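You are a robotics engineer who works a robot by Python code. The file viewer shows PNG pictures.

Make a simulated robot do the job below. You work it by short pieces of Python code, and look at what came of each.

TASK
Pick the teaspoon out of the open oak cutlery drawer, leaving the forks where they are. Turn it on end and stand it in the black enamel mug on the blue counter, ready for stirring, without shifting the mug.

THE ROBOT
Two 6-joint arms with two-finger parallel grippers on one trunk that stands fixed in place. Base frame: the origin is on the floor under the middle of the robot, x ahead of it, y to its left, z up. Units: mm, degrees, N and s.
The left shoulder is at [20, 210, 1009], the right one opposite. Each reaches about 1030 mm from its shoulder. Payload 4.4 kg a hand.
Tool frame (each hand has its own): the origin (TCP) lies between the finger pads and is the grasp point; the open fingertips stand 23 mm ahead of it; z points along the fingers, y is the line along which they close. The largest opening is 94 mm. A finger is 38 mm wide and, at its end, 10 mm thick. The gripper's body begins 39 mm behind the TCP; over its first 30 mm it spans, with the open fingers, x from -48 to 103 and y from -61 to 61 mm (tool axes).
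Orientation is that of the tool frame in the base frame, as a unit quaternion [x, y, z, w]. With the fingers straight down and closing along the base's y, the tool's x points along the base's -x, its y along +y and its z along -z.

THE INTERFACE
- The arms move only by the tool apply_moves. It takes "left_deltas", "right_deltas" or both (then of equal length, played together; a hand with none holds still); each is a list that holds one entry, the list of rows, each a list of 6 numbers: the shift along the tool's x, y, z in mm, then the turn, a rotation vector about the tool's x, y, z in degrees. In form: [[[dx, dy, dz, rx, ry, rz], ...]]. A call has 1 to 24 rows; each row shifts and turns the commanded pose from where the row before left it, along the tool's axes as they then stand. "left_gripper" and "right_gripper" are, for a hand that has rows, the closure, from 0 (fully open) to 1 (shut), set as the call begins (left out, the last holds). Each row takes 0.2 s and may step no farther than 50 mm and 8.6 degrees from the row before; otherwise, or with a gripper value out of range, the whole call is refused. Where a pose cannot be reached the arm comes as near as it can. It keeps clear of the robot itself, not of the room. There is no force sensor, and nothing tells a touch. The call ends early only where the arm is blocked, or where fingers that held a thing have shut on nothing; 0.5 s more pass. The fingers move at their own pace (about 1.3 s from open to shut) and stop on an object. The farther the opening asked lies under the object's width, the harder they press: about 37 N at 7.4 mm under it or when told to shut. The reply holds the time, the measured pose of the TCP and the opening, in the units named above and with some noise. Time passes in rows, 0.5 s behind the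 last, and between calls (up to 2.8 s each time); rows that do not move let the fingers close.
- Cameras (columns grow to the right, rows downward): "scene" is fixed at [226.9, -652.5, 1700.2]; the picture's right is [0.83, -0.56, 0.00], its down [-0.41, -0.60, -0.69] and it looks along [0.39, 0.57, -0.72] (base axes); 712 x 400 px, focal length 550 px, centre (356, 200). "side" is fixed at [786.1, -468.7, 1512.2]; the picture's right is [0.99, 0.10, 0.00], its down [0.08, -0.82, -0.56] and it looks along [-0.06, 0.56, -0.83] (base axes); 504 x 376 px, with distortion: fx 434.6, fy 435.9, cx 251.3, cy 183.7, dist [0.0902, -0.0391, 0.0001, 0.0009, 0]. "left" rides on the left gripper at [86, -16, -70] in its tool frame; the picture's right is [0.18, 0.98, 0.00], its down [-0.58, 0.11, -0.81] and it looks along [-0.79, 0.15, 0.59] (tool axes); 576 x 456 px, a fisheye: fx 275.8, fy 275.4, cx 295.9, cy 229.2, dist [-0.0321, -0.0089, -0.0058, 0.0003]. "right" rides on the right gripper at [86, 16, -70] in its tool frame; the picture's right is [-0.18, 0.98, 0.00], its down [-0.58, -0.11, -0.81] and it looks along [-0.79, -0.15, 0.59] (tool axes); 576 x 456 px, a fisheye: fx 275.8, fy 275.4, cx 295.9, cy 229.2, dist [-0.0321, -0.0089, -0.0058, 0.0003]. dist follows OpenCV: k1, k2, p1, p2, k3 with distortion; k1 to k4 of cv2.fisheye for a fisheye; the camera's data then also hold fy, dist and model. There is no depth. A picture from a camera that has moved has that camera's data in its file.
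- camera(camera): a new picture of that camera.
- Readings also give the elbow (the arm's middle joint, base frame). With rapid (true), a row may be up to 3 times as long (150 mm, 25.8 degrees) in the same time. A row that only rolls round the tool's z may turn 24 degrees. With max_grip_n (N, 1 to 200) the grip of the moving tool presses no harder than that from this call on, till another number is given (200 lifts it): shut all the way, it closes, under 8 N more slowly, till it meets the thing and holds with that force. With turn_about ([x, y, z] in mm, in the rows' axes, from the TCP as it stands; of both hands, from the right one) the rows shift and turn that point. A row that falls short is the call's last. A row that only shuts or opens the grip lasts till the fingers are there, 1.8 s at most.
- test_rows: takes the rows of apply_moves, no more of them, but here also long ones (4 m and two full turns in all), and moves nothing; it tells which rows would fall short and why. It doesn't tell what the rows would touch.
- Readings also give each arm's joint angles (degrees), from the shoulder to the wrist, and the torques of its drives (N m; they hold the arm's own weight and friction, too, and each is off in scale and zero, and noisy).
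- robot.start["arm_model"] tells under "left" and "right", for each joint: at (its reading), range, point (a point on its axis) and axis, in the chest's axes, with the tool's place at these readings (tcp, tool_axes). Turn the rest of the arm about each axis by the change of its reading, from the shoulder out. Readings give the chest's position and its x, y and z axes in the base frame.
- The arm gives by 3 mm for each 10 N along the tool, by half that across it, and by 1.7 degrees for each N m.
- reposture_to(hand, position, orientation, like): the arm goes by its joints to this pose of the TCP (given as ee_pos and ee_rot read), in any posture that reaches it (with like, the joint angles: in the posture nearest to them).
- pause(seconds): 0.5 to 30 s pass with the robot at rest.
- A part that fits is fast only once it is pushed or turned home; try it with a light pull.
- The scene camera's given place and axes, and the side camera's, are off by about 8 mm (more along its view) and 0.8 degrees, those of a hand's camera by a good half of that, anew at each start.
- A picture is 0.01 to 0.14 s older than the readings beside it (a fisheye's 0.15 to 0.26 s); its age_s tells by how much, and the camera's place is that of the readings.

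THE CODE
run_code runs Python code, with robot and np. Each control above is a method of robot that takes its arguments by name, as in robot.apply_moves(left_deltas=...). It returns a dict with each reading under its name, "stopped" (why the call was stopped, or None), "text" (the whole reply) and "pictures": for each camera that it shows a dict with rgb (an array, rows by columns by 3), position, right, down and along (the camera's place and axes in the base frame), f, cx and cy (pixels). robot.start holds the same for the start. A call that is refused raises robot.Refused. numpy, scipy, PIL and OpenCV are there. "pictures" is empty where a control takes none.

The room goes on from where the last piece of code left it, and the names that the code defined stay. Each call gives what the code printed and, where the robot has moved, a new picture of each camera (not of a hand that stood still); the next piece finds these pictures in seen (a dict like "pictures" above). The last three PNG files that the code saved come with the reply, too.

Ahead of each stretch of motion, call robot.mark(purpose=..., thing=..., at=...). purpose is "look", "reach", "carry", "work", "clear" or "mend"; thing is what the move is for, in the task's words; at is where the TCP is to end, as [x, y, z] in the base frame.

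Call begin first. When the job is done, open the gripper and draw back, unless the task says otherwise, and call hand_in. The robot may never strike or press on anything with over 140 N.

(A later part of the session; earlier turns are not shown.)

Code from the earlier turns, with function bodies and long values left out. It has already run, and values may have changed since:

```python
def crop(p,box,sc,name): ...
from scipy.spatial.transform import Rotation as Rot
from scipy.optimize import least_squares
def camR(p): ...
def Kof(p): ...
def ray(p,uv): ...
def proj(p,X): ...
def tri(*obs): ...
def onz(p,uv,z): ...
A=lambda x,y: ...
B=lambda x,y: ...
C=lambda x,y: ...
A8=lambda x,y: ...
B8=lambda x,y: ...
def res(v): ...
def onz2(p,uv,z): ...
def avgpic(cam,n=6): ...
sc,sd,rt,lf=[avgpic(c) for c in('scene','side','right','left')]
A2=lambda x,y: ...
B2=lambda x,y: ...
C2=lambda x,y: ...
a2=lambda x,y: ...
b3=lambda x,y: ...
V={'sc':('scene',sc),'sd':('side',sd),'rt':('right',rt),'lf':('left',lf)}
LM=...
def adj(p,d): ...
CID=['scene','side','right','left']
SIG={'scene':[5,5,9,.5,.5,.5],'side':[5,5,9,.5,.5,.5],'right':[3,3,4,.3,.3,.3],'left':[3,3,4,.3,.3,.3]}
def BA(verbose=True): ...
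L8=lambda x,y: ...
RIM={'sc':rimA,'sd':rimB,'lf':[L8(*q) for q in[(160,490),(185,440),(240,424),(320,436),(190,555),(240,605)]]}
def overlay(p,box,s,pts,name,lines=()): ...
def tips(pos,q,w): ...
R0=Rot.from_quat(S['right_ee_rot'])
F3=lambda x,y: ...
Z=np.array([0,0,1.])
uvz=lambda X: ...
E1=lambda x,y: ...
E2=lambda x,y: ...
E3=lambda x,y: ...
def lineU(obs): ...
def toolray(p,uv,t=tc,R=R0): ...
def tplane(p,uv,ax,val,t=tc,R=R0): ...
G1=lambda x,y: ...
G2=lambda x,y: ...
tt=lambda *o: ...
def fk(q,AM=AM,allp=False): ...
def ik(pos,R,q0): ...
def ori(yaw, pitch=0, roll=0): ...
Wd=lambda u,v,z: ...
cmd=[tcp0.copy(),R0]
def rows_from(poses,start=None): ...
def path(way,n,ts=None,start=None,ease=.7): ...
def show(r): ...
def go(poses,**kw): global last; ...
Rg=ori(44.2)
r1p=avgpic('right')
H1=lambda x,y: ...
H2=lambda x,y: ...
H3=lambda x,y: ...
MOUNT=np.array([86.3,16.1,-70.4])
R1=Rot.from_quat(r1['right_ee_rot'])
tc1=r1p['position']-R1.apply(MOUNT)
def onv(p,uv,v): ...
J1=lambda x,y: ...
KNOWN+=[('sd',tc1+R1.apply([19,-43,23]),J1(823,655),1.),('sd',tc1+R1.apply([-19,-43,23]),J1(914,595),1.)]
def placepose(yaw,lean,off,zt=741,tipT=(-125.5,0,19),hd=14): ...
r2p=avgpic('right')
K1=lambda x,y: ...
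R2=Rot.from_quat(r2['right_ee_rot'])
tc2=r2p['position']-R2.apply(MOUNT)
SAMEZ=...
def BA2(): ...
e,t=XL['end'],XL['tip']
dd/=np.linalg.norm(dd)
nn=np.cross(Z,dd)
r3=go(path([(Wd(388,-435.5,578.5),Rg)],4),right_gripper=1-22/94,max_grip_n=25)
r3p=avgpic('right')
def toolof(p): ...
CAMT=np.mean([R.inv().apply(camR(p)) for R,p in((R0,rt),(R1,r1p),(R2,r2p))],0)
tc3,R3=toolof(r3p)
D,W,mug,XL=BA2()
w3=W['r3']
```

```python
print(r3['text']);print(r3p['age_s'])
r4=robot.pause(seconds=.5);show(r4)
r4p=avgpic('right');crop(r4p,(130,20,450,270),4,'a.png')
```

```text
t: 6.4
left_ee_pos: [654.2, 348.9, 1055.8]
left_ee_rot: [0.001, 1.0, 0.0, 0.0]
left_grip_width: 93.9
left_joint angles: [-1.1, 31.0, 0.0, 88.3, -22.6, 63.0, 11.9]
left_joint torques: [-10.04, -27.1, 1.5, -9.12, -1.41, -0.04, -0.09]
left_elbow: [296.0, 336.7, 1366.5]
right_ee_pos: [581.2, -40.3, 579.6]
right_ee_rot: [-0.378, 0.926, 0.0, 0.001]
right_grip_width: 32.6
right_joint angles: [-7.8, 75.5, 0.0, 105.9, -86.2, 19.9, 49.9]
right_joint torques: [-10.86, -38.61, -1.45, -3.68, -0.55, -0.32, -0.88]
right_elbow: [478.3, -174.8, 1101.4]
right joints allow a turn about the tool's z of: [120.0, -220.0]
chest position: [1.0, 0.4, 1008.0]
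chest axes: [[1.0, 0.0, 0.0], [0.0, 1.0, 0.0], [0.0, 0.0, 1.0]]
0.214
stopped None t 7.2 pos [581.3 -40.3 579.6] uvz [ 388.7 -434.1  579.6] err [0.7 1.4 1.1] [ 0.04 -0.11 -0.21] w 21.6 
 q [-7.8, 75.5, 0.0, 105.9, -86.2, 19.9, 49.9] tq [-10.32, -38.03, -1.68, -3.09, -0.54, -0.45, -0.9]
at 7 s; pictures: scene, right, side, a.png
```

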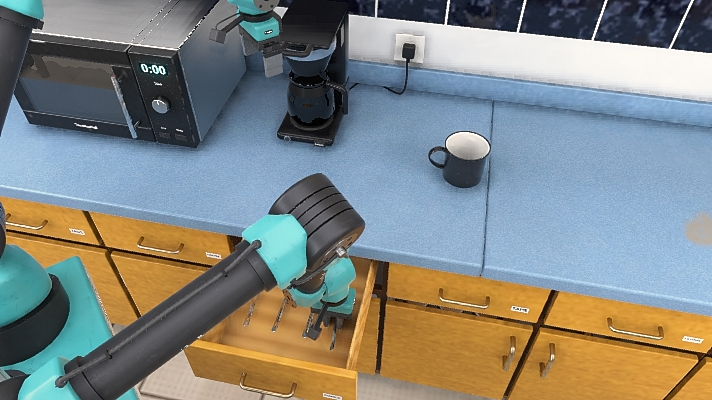

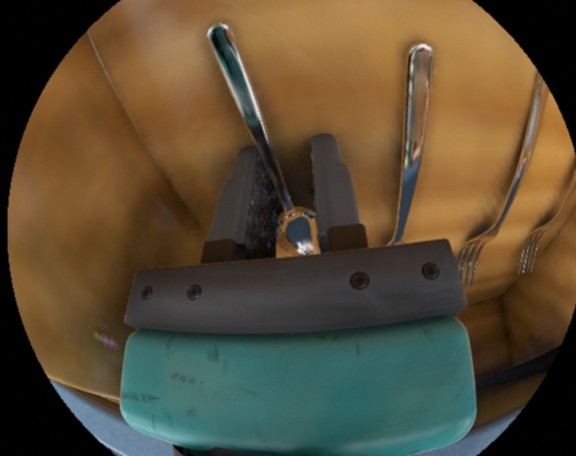

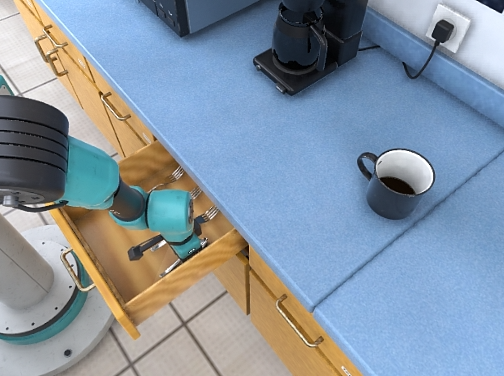

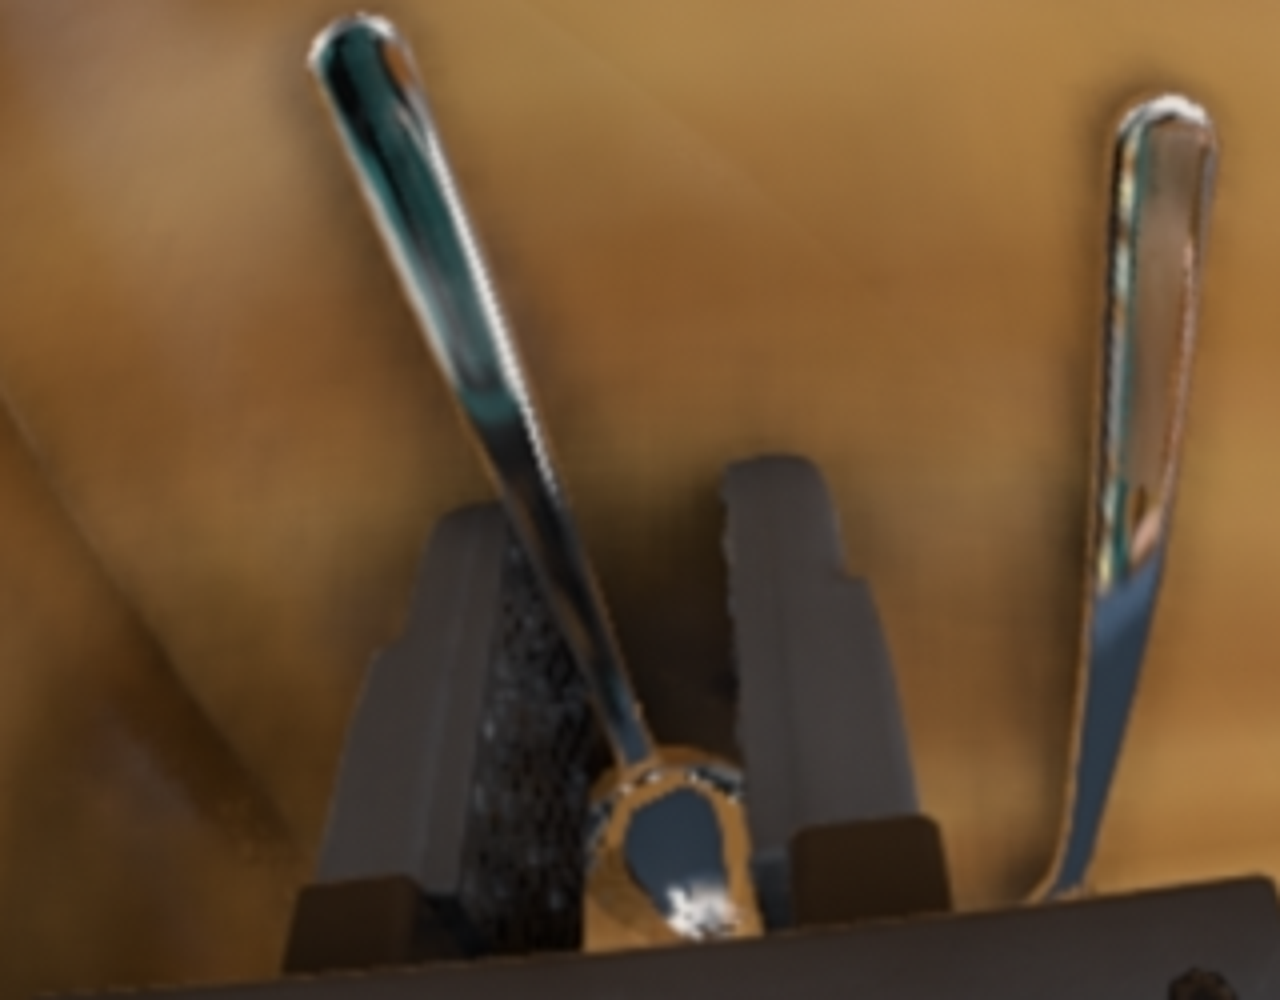

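```python
w4={**w3,'rgb':r4p['rgb']}
for q,z in(((348,16),556),((425,230),557),((492,410),560),((638,762),567),((705,937),562)):print(uvz(onz(w4,K1(*q),z)))
J2=lambda x,y:(30+x/7-.5,170+y/7-.5)
for q in((441,455),(460,518),(470,412)):print('cam box',uvz(onz(W['sd'],J2(*q),790))-uvz(tc1))
for q in((300,365),(480,655),(665,935)):print('front board',uvz(onz(W['sd'],J2(*q),662)))
```

```text
[ 312.6 -446.5  556. ]
[ 336. -446.  557.]
[ 355.9 -444.6  560. ]
[ 404.  -439.9  567. ]
[ 455.1 -439.8  562. ]
cam box [-108.6   32.7   75.4]
cam box [-113.3   13.1   75.4]
cam box [-97.   39.5  75.4]
front board [ 224.  -267.7  662. ]
front board [ 221.9 -391.1  662. ]
front board [ 223.1 -499.7  662. ]
at 7 s; pictures: none, as the robot has not moved
```

```python
robot.mark(purpose='reach',thing='teaspoon',at=Wd(339.5,-444.5,576).round().tolist())
r5=go(path([(Wd(378,-442,578.5),Rg),(Wd(346,-444.5,578.5),Rg),(Wd(339.5,-444.5,576),Rg)],6))
r5p=avgpic('right');sd5=avgpic('side');crop(r5p,(130,20,450,270),4,'a.png');crop(sd5,(80,210,220,320),8,'b.png')
tc5,R5=toolof(r5p);print(uvz(tc5))
```

```text
max step 14.1 0.0
stopped None t 8.7 pos [551.8 -81.  579.5] uvz [ 339.2 -442.7  579.5] err [-0.3  1.8  3.5] [ 0.09 -0.21 -0.11] w 21.6 
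 q [-1.9, 72.9, 0.0, 112.6, -103.3, 20.6, 61.9] tq [-8.34, -33.98, -1.24, -0.46, -0.31, -0.19, -0.96]
[ 337.2 -443.6  579.1]
at 9 s; pictures: scene, right, side, a.png, b.png
```

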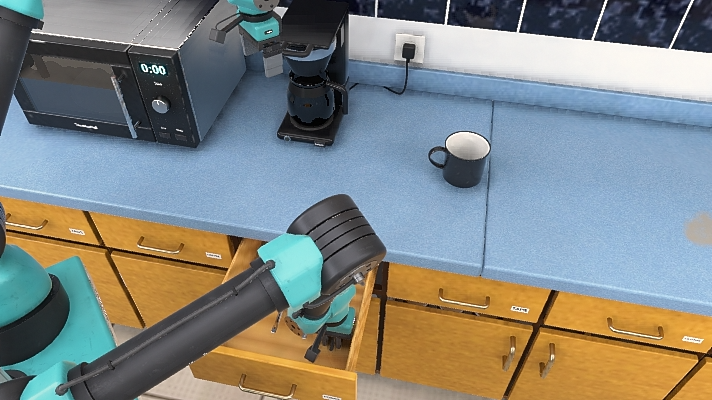

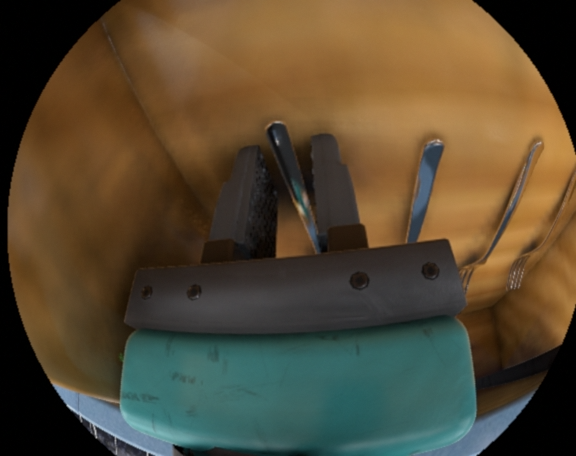

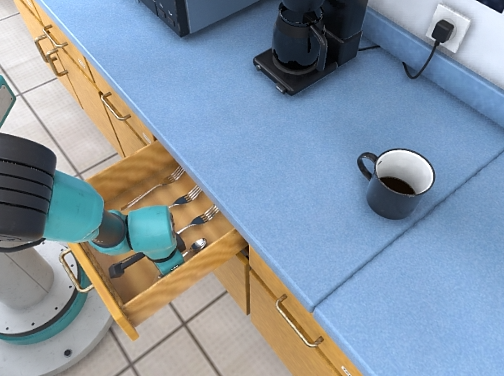

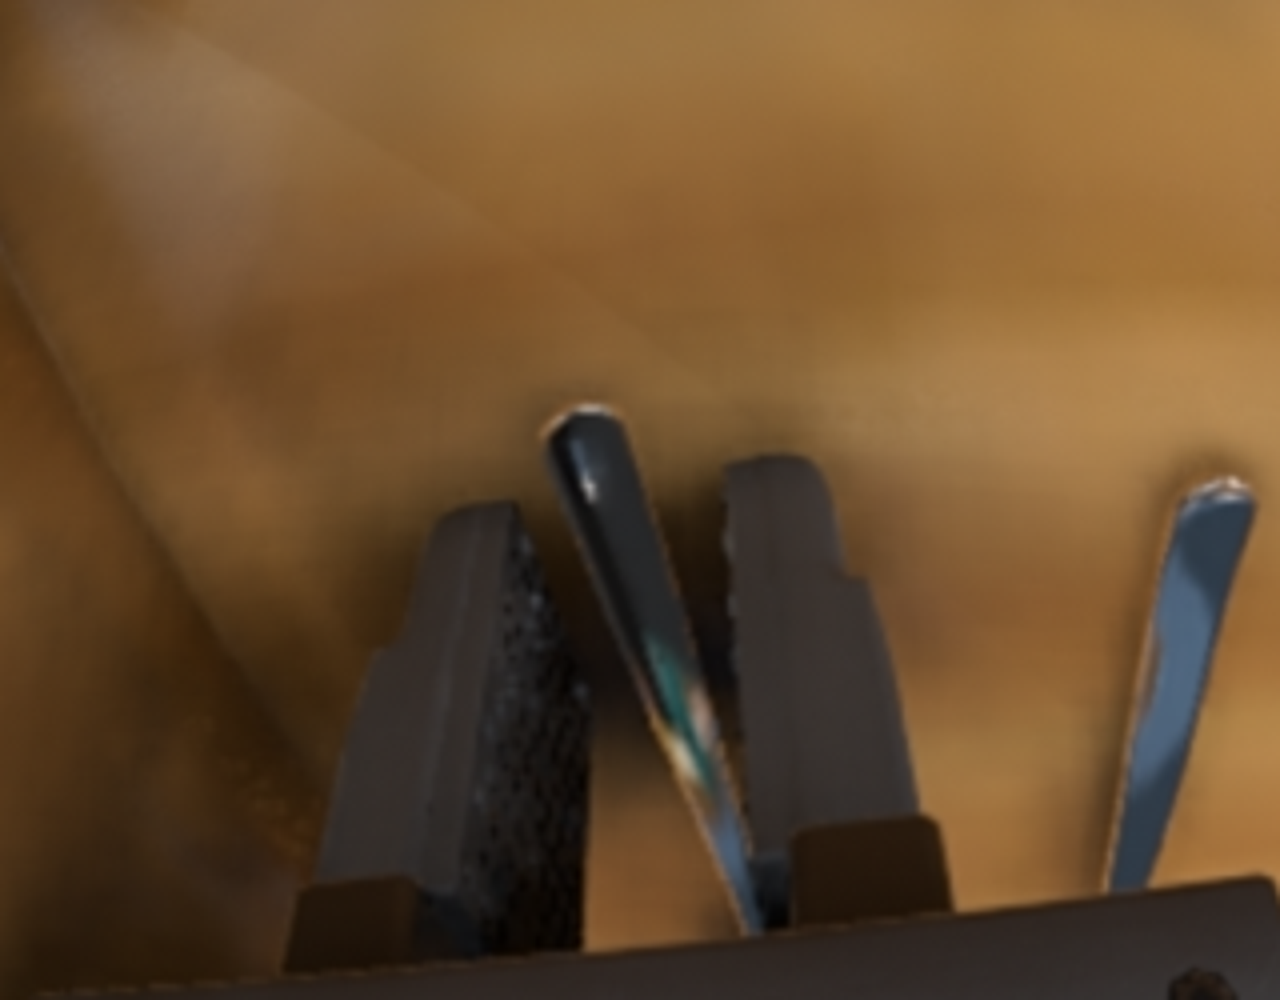

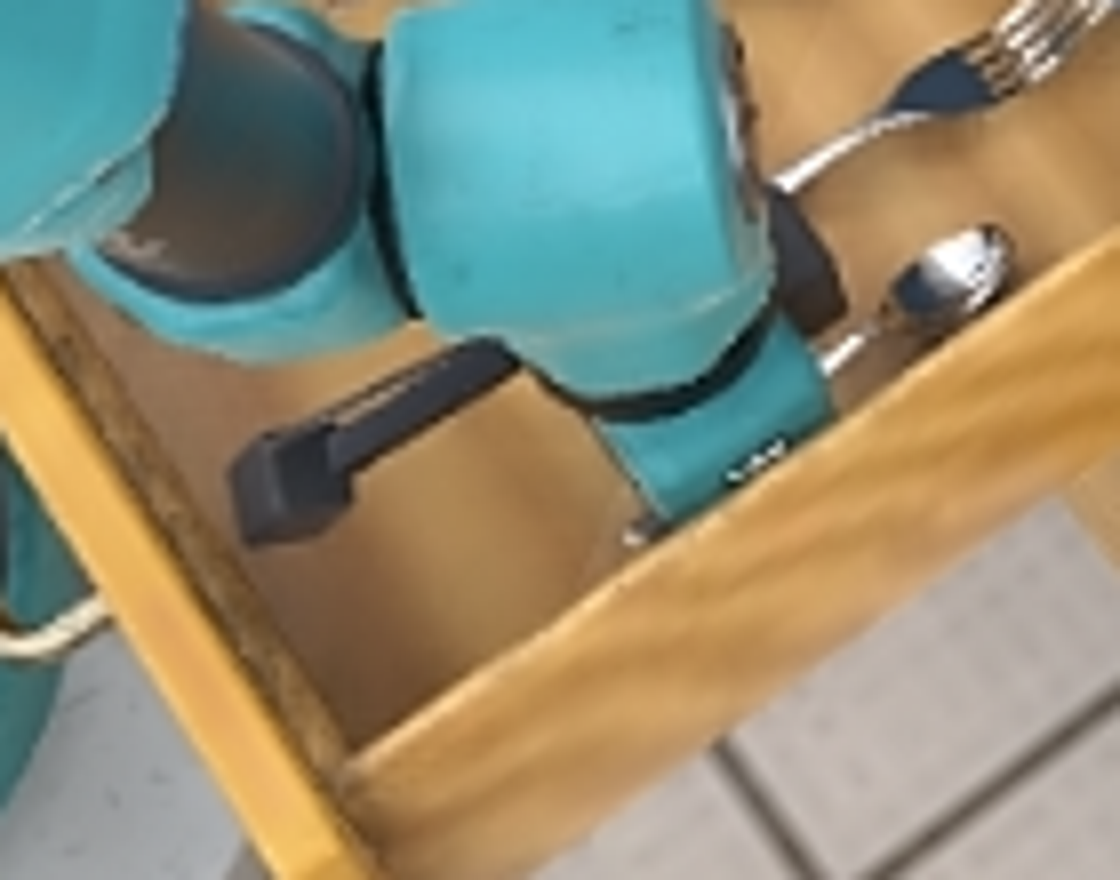

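```python
pg=Wd(339.5,-443.5,578.0)
r6=go([(pg,Rg)]*5,right_gripper=1.0,max_grip_n=28)
r6p=avgpic('right');crop(r6p,(130,20,450,270),4,'a.png')
```

```text
max step 2.2 0.0
stopped None t 9.8 pos [550.6 -79.8 579.1] uvz [ 339.1 -441.   579.1] err [-0.4  2.5  1.1] [ 0.04 -0.11  0.04] w 8.0 
 q [-2.0, 73.0, 0.0, 112.7, -103.2, 20.6, 62.0] tq [-10.83, -37.34, -1.18, -1.53, -0.65, -0.37, -0.99]
at 10 s; pictures: scene, right, side, a.png
```

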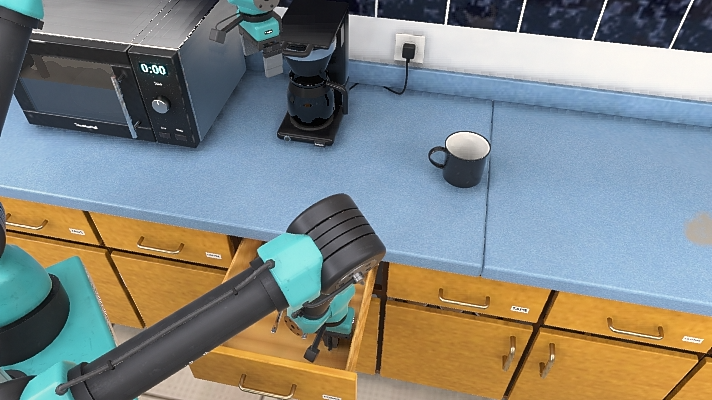

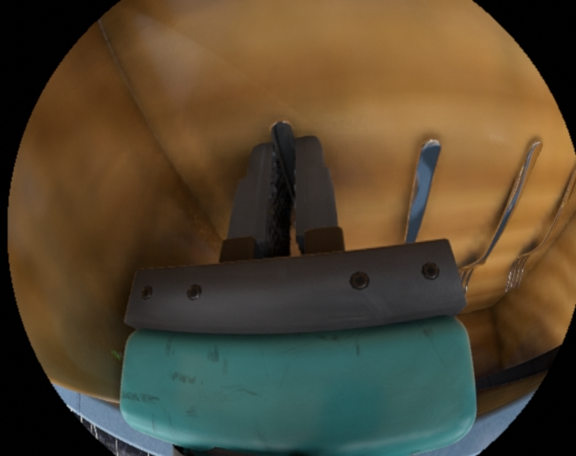

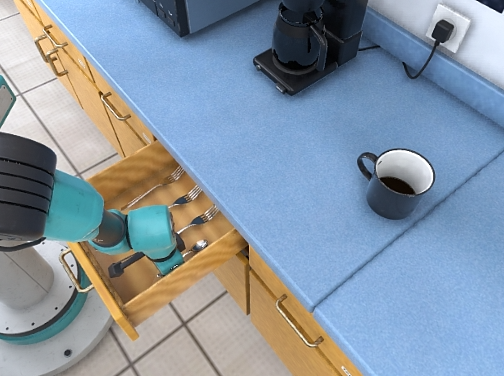

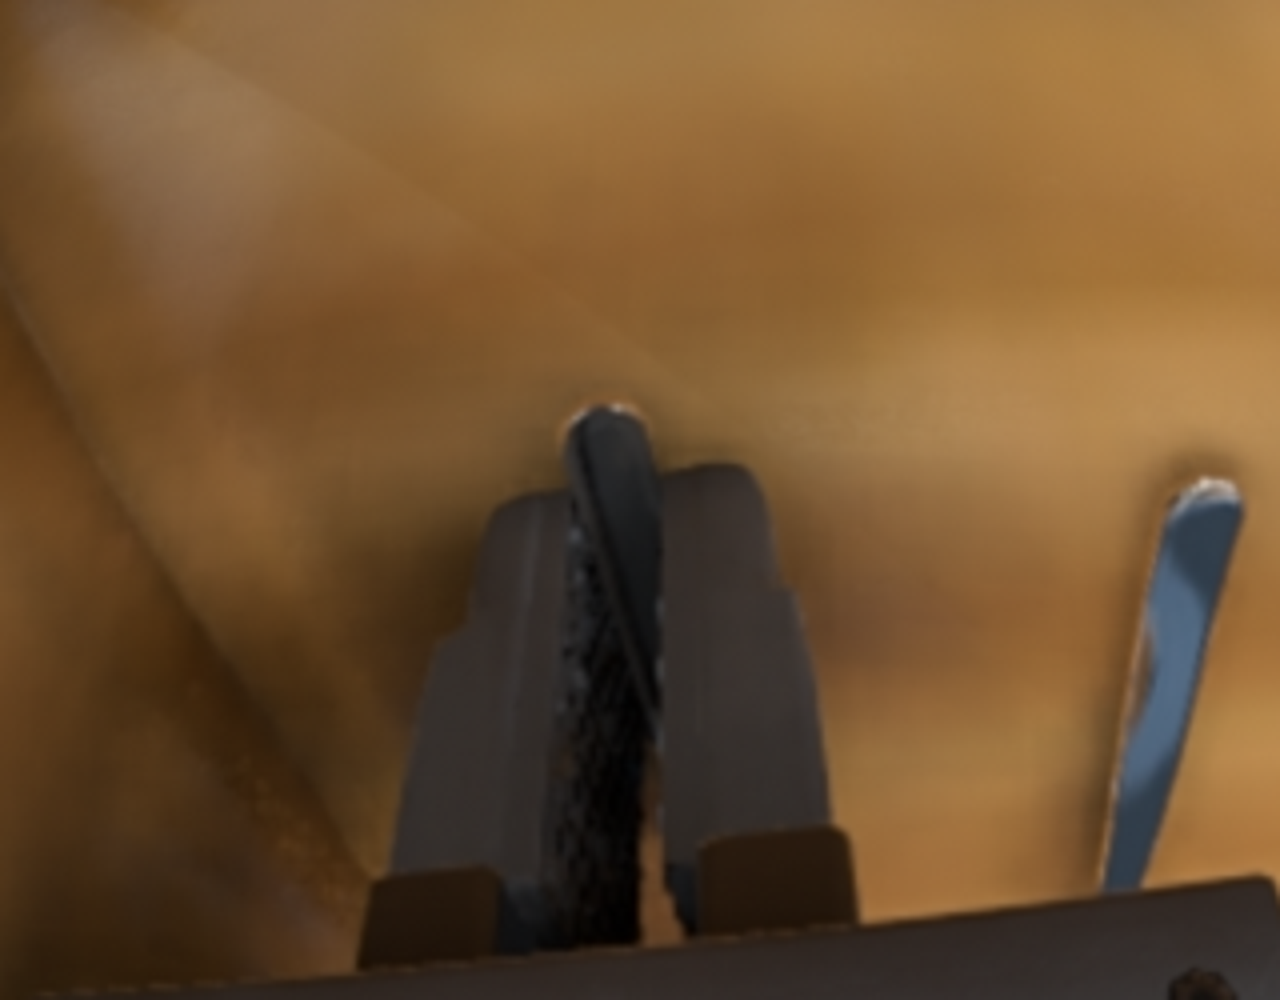

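```python
pl=path([(Wd(344,-439,630),Rg),(Wd(345,-437,790),Rg)],9,ease=.85)
robot.mark(purpose='carry',thing='teaspoon',at=pl[-1][0].round().tolist())
r7=go(pl)
r7p=avgpic('right');sd7=avgpic('side');sc7=avgpic('scene');crop(r7p,(130,20,450,270),4,'a.png');crop(sd7,(110,150,250,270),8,'b.png');crop(sc7,(280,200,400,320),8,'c.png')
```

```text
max step 43.2 0.0
stopped stopped in row 9 (right hand): the held thing left the tool; the commanded pose is now the measured one t 11.7 pos [550.5 -69.8 785.6] uvz [ 346.  -433.8  785.6] err [ 1.   3.2 -4.4] [-0.08 -0.4  -0.11] w 0.0 
 q [-16.4, 51.1, 0.0, 120.7, -55.5, 23.2, 26.2] tq [-9.76, -33.29, -1.92, -4.93, -0.73, -0.32, -0.97]
at 12 s; pictures: scene, right, side, a.png, b.png, c.png
```

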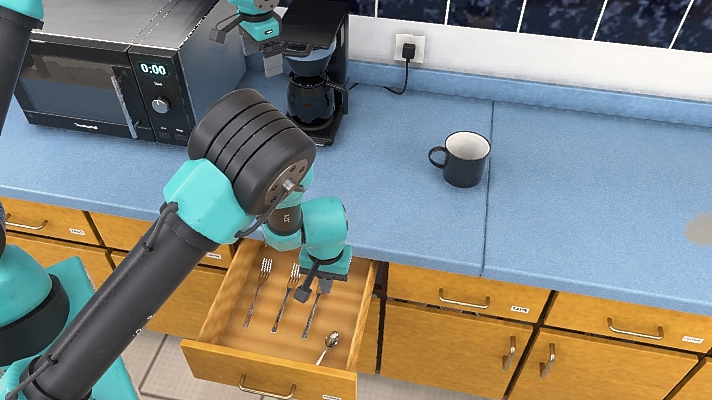

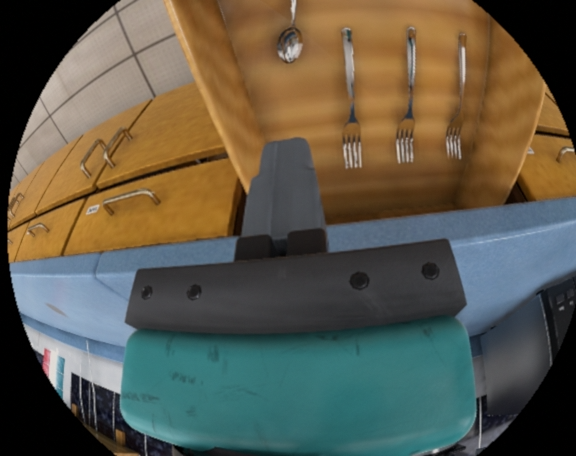

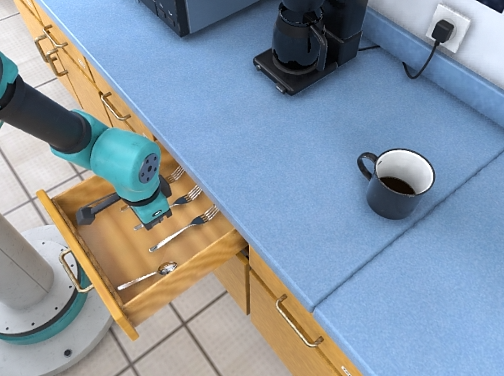

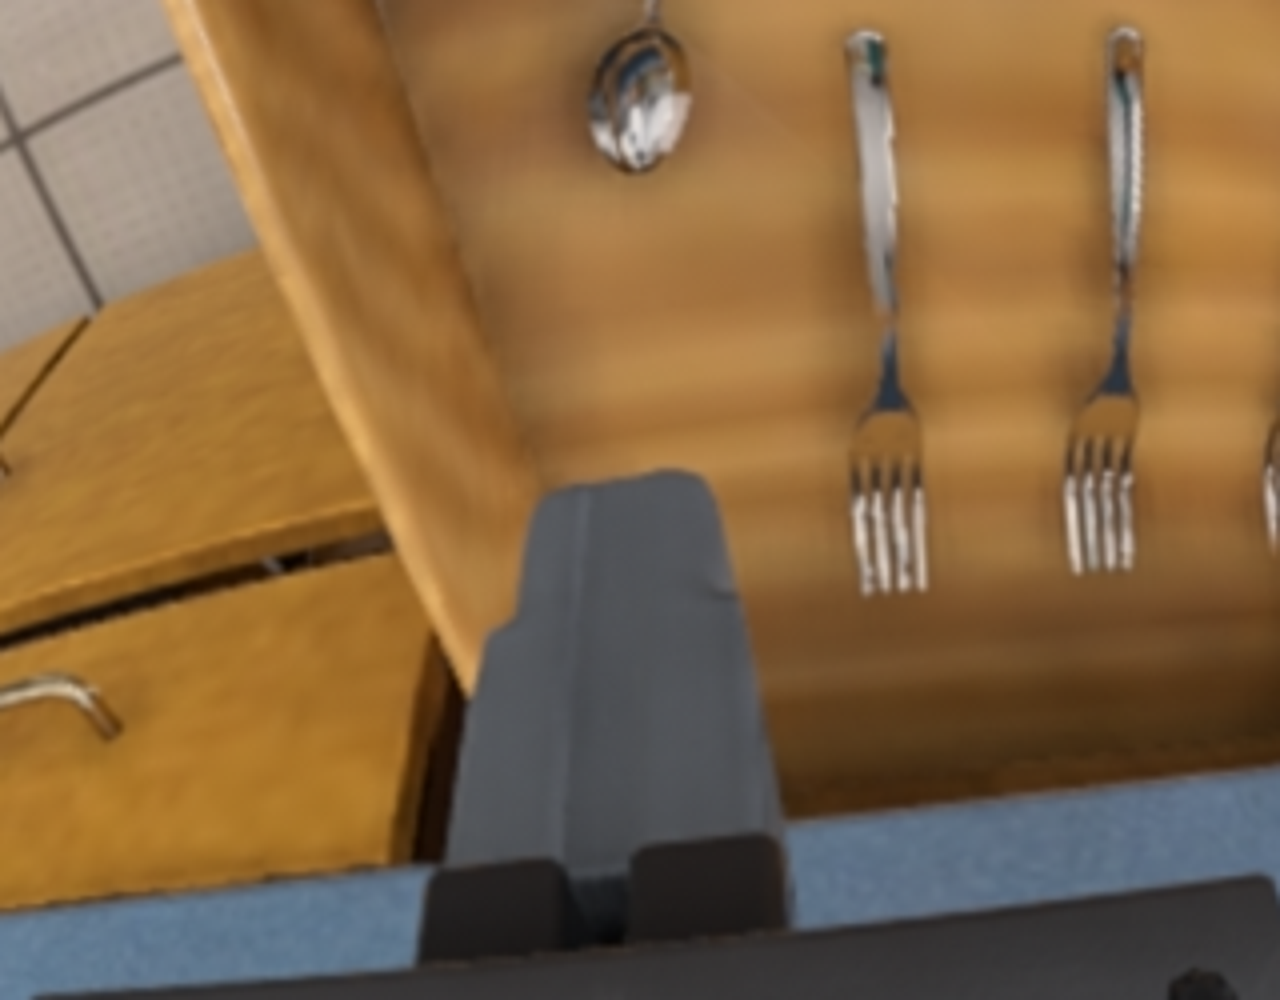

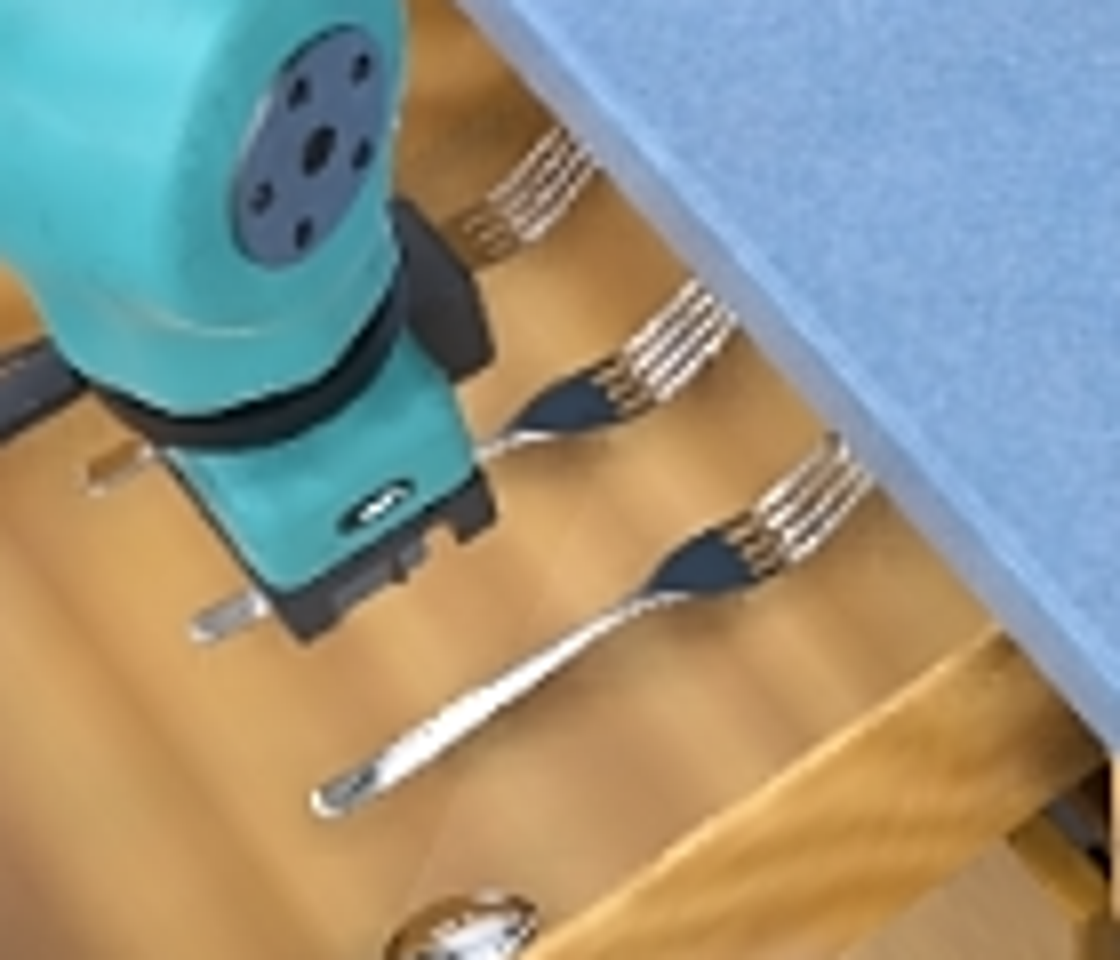

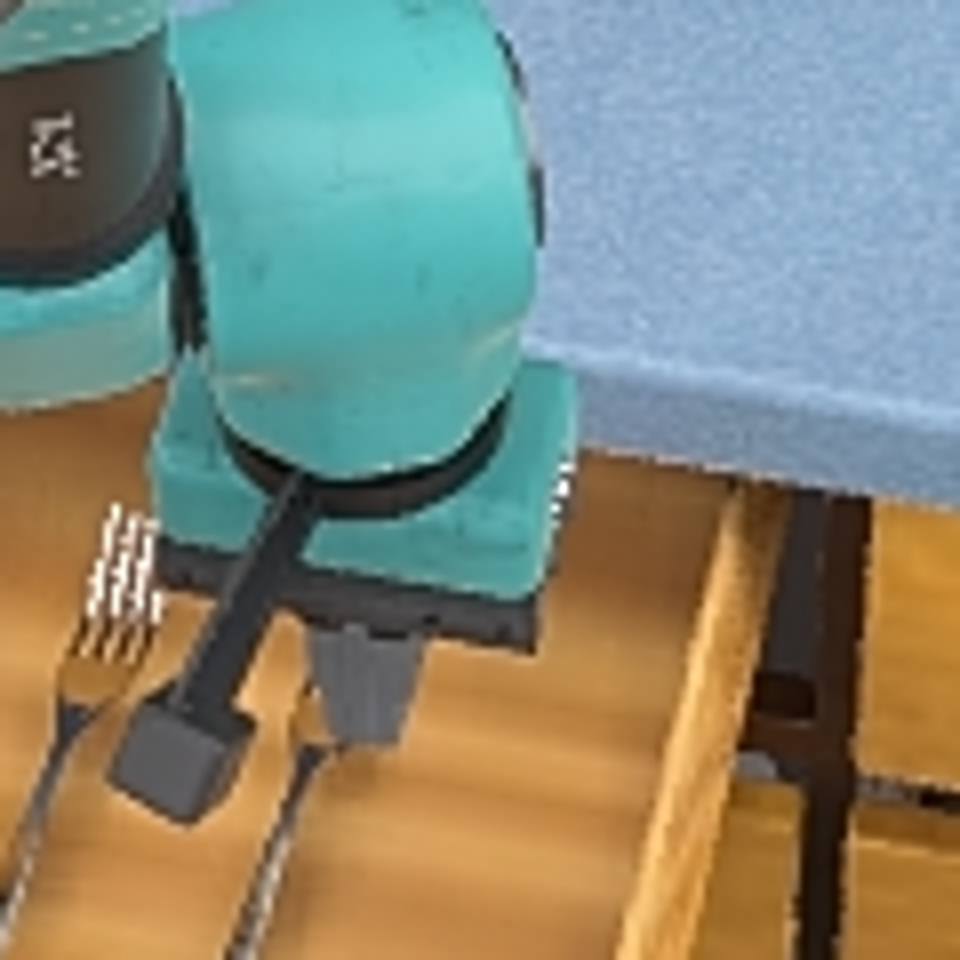

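```python
cmd[:]=[np.array(r7['right_ee_pos']),Rot.from_quat(r7['right_ee_rot'])]
crop(sd7,(100,240,200,310),12,'a.png');crop(sc7,(295,315,365,375),14,'b.png');crop(r7p,(240,0,380,90),9,'c.png')
print(r7['text'])
```

```text
t: 11.7
left_ee_pos: [654.2, 348.9, 1055.8]
left_ee_rot: [0.001, 1.0, 0.0, 0.0]
left_grip_width: 93.9
left_joint angles: [-1.1, 31.0, 0.0, 88.3, -22.6, 63.0, 11.9]
left_joint torques: [-10.38, -27.01, 1.05, -8.88, -1.51, -0.07, -0.04]
left_elbow: [296.0, 336.7, 1366.5]
right_ee_pos: [550.5, -69.8, 785.6]
right_ee_rot: [-0.377, 0.926, 0.002, 0.003]
right_grip_width: 0.0
right_joint angles: [-16.4, 51.1, 0.0, 120.7, -55.5, 23.2, 26.2]
right_joint torques: [-9.76, -33.29, -1.92, -4.93, -0.73, -0.32, -0.97]
right_elbow: [392.4, -197.2, 1291.5]
right joints allow a turn about the tool's z of: [140.0, -200.0]
chest position: [1.0, 0.4, 1008.0]
chest axes: [[1.0, 0.0, 0.0], [0.0, 1.0, 0.0], [0.0, 0.0, 1.0]]
stopped in row 9 (right hand): the held thing left the tool; the commanded pose is now the measured one
at 12 s; pictures: a.png, b.png, c.png
```

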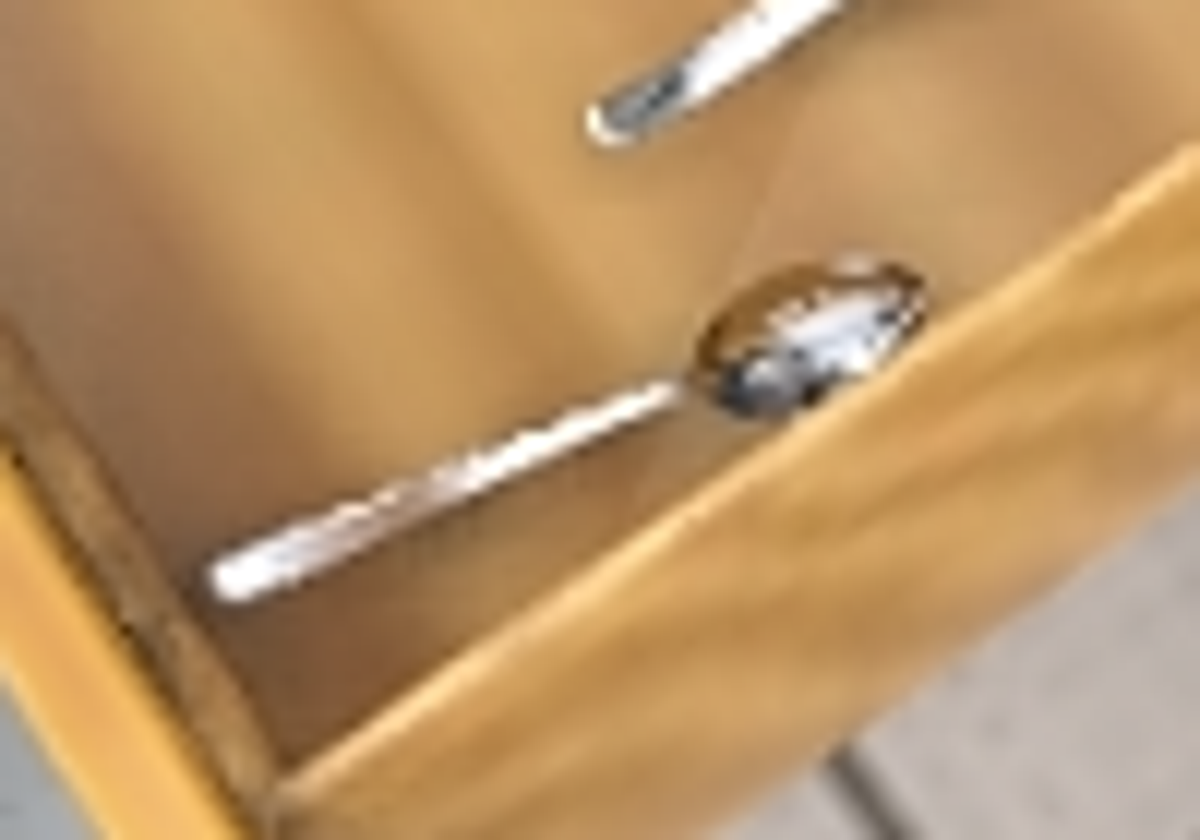

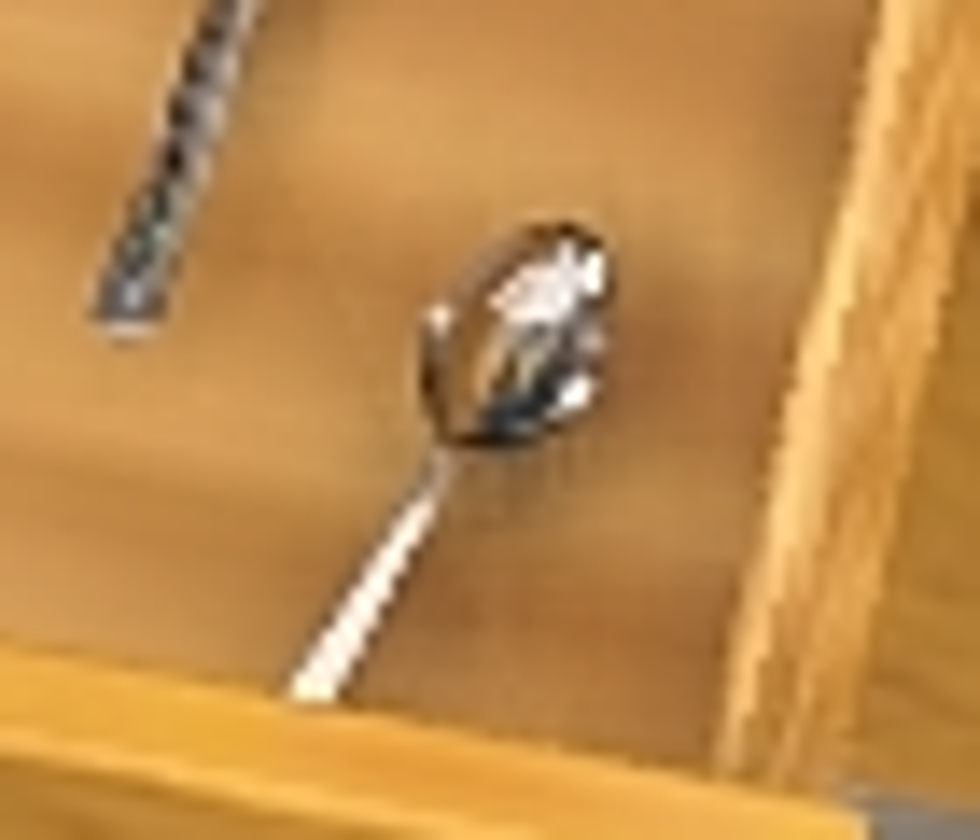

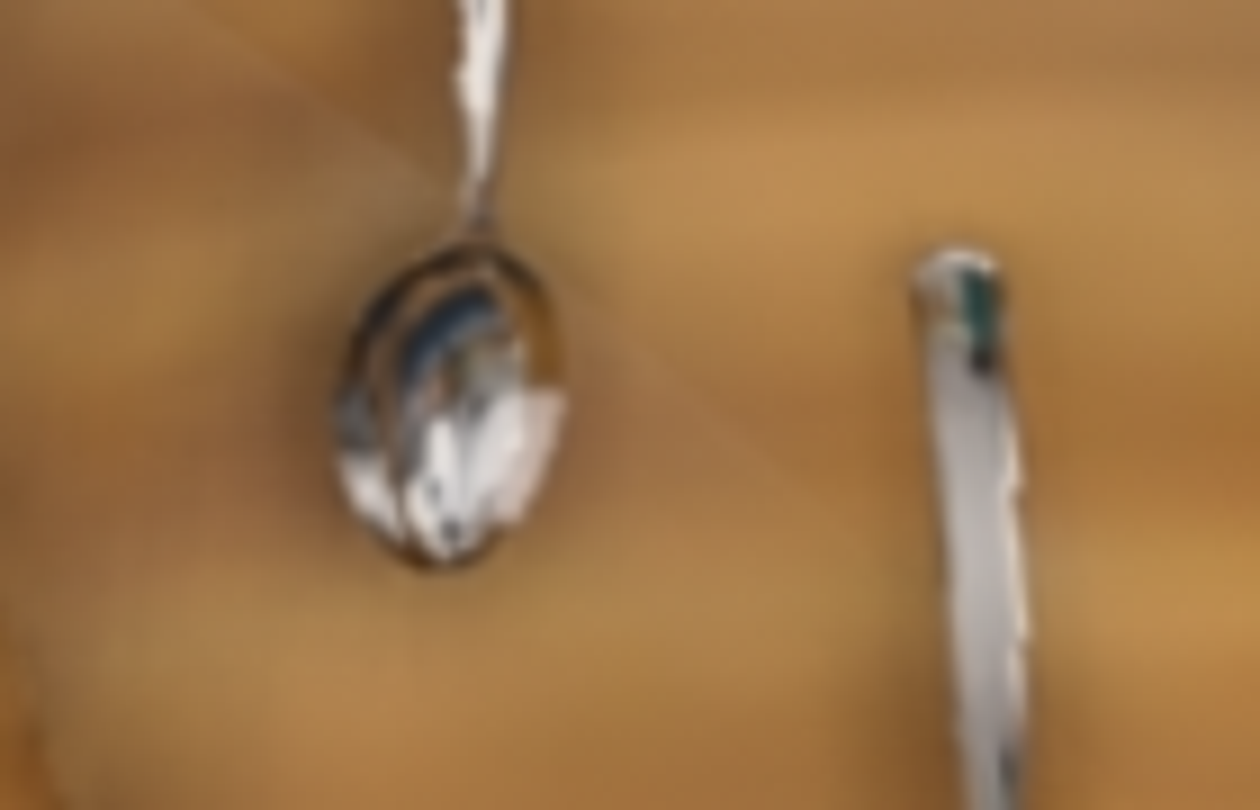

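```python
N1=lambda x,y:(100+x/12-.5,240+y/12-.5);N2=lambda x,y:(295+x/14-.5,315+y/14-.5);N3=lambda x,y:(240+x/9-.5,y/9-.5)
V['r7']=('right',r7p);V['r5']=('right',r5p)
LM['f3e'].update(r7=N3(956,248),sd=N1(588,135),sc=N2(122,338),r5=K1(1228,476));LM['f2e']['r7']=K1(1124,27);LM['f2t']['r7']=K1(1104,573);LM['h2L']['r7']=K1(113,730)
LM['tip2']={'sd':N1(926,285),'sc':N2(582,226),'r7':N3(430,575)}
LM['neck2']={'sd':N1(700,378),'sc':N2(455,440),'r7':N3(476,243)}
D,W,mug,XL=BA2()
for n in('tip2','neck2','f3e','f2e','seam_top'):print(n,uvz(XL[n]),{v:(proj(W[v],XL[n])[0]-uv).round(1).tolist() for v,uv in LM[n].items()})
def plane_of(p,a,b):
    o,d1=ray(p,a);_,d2=ray(p,b);n=np.cross(d1,d2);return o,n/np.linalg.norm(n)
def hit(p,uv,pl):
    o,d=ray(p,uv);return o+d*((pl[0]-o)@pl[1])/(d@pl[1])
for nm,pl_ in(('r7',plane_of(W['r7'],N3(485,2),N3(477,215))),('sc',plane_of(W['sc'],N2(312,692),N2(440,475)))):
    print(nm,[uvz(hit(W['sd'],N1(*q),pl_)).tolist() for q in((212,590),(350,530),(470,478),(580,430),(672,390))])
```

```text
right [ 1.39  3.61 -1.67  0.27  0.16 -0.5 ] {'rt': [0.04, -0.38, 0.05, -0.02, -0.09, 0.06], 'r1': [-0.61, -0.21, -1.4, -0.06, 0.2, -0.05], 'r2': [0.84, -0.77, -0.29, -0.03, -0.04, 0.0], 'r3': [0.42, -0.56, -0.88, -0.03, -0.02, -0.0], 'r7': [0.19, 0.97, 0.93, 0.12, -0.01, -0.03], 'r5': [-0.96, 0.85, 0.85, 0.03, 0.04, -0.0]} mug [1024.6   44.2  835.5   53.9] [2.5 2.1 1.9 0.5] end sd [1.1 0.7 1.6]
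tip2 [ 363.1 -445.   557. ] {'sd': [0.3, -0.3], 'sc': [-0.0, -0.2], 'r7': [-0.1, -0.3]}
neck2 [ 320.  -431.   552.6] {'sd': [0.4, -0.7], 'sc': [-1.1, 0.6], 'r7': [-0.5, 0.1]}
f3e [ 330.3 -374.5  553.1] {'sc': [0.2, -0.7], 'r1': [0.2, -0.4], 'sd': [0.9, -0.5], 'r2': [0.1, -0.7], 'r3': [0.4, -0.5], 'r7': [0.3, 1.3], 'r5': [-0.8, 0.6]}
f2e [ 329.8 -299.9  553.3] {'sc': [0.1, 0.6], 'r1': [0.1, -0.2], 'sd': [-0.4, 0.8], 'r7': [0.1, 1.2]}
seam_top [ 487.2 -750.6  733.8] {'sc': [-0.0, -1.2], 'sd': [0.0, 0.2], 'rt': [-0.2, -0.2], 'lf': [-0.2, -0.4]}
r7 [[225.3, -408.8, 548.6], [251.2, -414.7, 548.7], [274.0, -420.0, 548.7], [295.3, -424.8, 548.9], [313.2, -429.0, 549.0]]
sc [[225.3, -406.3, 543.5], [251.2, -414.3, 547.8], [273.9, -421.2, 551.4], [294.9, -427.8, 555.1], [312.5, -433.3, 558.1]]
at 12 s; pictures: none, as the robot has not moved
```

```python
Rb=ori(29.5)
pl=path([(Wd(340,-437,680),Rb),(Wd(338,-437,603),Rb)],8)
robot.mark(purpose='mend',thing='teaspoon',at=Wd(338,-437,580).round().tolist())
r8=go(pl,right_gripper=1-46/94)
r8p=avgpic('right');crop(r8p,(130,0,450,250),4,'a.png');tc8,R8=toolof(r8p);print(uvz(tc8))
```

```text
max step 37.3 5.2
stopped None t 14.0 pos [547.4 -79.4 602.9] uvz [ 337.1 -438.5  602.9] err [-0.9 -1.5 -0.1] [-0.03  0.11  0.18] w 45.9 
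 q [-3.3, 70.3, 0.0, 115.0, -101.3, 20.4, 76.1] tq [-10.49, -36.63, -1.79, -1.85, -0.46, -0.38, -0.91]
[ 337.1 -438.5  603.3]
at 14 s; pictures: scene, right, side, a.png
```

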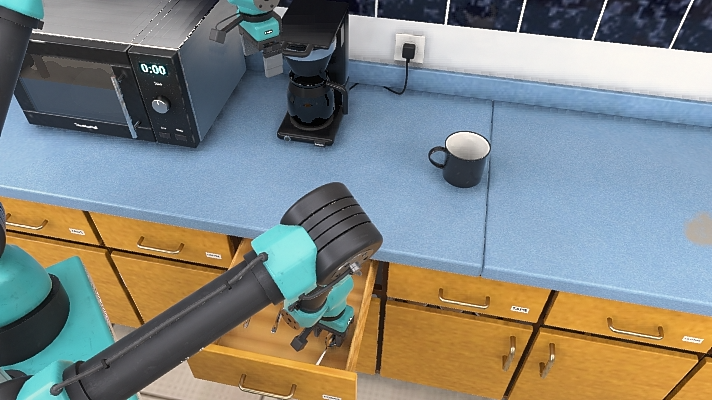

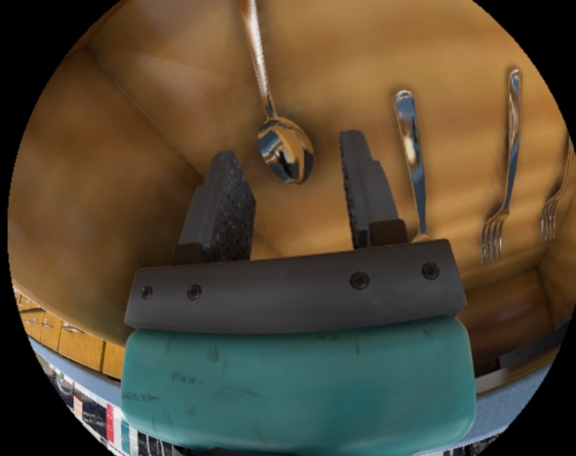

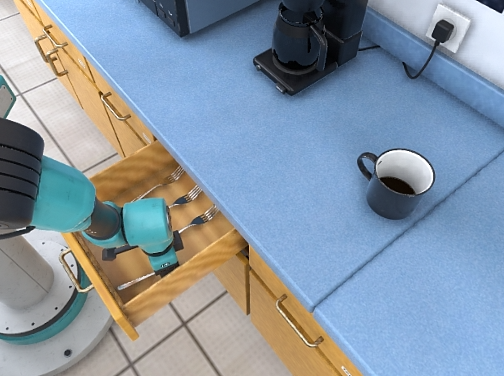

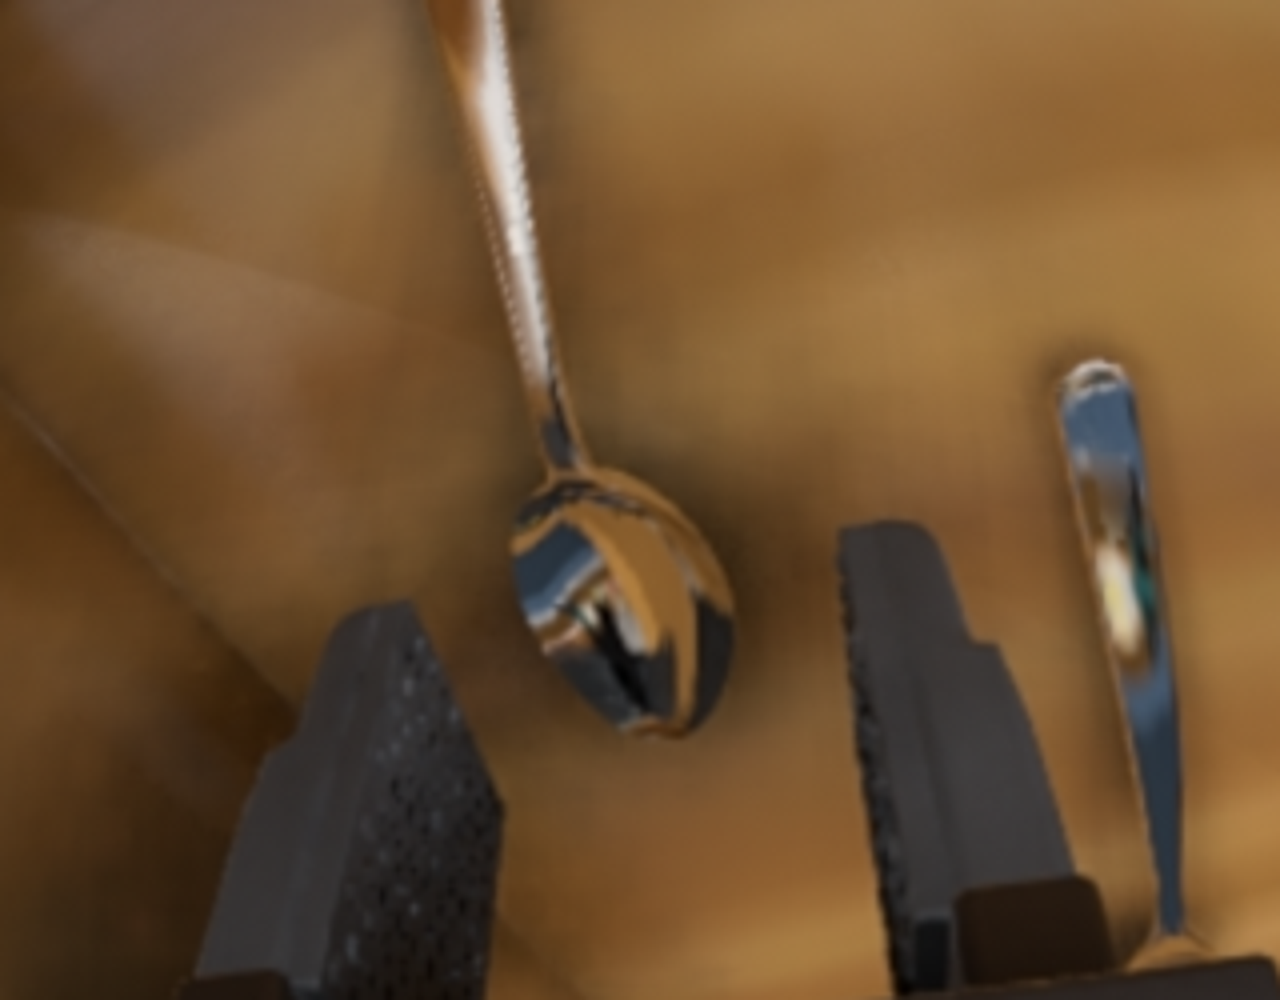

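```python
K2=lambda x,y:(130+x/4-.5,y/4-.5)
V['r8']=('right',r8p);LM['f3e']['r8']=K2(1093,361);LM['tip2']['r8']=K2(667,740);LM['neck2']['r8']=K2(567,472);LM['f2e']['r8']=(515,68)
D,W,mug,XL=BA2()
for n in('tip2','neck2','f3e','f2e','seam_top'):print(n,uvz(XL[n]),R8.inv().apply(XL[n]-tc8).round(1),{v:(proj(W[v],XL[n])[0]-uv).round(1).tolist() for v,uv in LM[n].items()})
pl_=plane_of(W['r8'],K2(464,3),K2(557,430));print([uvz(hit(W['sd'],N1(*q),pl_)).tolist() for q in((212,590),(350,530),(470,478),(580,430),(672,390))])
for q,z in(((464,3),558),((557,430),558),((520,615),561),((731,600),561),((667,740),564)):print(R8.inv().apply(onz(W['r8'],K2(*q),z)-tc8).round(1))
```

```text
right [ 1.83  3.66 -1.64  0.24  0.28 -0.4 ] {'rt': [0.17, -0.31, -0.0, -0.01, -0.12, 0.04], 'r1': [-0.54, -0.21, -1.74, -0.07, 0.21, -0.07], 'r2': [0.66, -0.62, -0.76, -0.03, -0.04, 0.0], 'r3': [0.45, -0.66, -1.05, -0.03, -0.02, -0.0], 'r7': [-0.27, 1.06, 0.43, 0.09, 0.01, -0.01], 'r5': [-0.81, 1.32, 0.9, 0.04, 0.04, -0.01], 'r8': [0.51, -0.35, 1.3, 0.01, -0.01, 0.01]} mug [1023.2   43.2  835.5   53.8] [2.5 2.1 1.9 0.5] end sd [1.  0.7 1.5]
tip2 [ 359.7 -446.7  565. ] [-23.8  -2.1  38.2] {'sd': [-0.5, -0.5], 'sc': [0.0, -0.6], 'r7': [-1.5, 0.0], 'r8': [0.3, -0.2]}
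neck2 [ 314.4 -437.2  566.3] [22.4 -4.5 36.9] {'sd': [-0.8, 0.1], 'sc': [0.5, 0.3], 'r7': [-6.7, -0.7], 'r8': [0.9, 0.2]}
f3e [ 329.6 -375.   554.9] [23.5 59.6 48.3] {'sc': [0.0, -0.8], 'r1': [0.1, -0.2], 'sd': [1.2, -0.7], 'r2': [0.4, -0.7], 'r3': [0.4, -0.6], 'r7': [0.8, 1.7], 'r5': [-0.7, 0.8], 'r8': [-0.6, -0.0]}
f2e [ 328.8 -300.8  555.3] [ 43.2 131.1  47.8] {'sc': [-0.2, 0.6], 'r1': [0.4, -0.4], 'sd': [-0.2, 0.7], 'r7': [0.7, 1.3], 'r8': [-0.7, 0.1]}
seam_top [ 486.2 -750.1  734.1] [-223.8 -263.5 -130.2] {'sc': [-0.1, -1.1], 'sd': [0.1, 0.2], 'rt': [-0.3, -0.2], 'lf': [-0.1, -0.3]}
[[224.0, -410.0, 552.0], [249.7, -417.9, 556.1], [272.3, -424.8, 559.7], [293.1, -431.2, 563.1], [310.6, -436.5, 565.9]]
[79.4 -2.6 45.1]
[24.1 -6.3 45.2]
[ -0.7 -17.6  42.3]
[-3.9 10.1 42.3]
[-25.   -2.5  39.3]
at 14 s; pictures: none, as the robot has not moved
```

```python
sd8=avgpic('side');sc8=avgpic('scene')
crop(sd8,(100,240,200,310),12,'a.png');crop(sc8,(295,315,365,375),14,'b.png');crop(r8p,(220,60,350,200),8,'c.png')
```

```text
at 14 s; pictures: a.png, b.png, c.png
```

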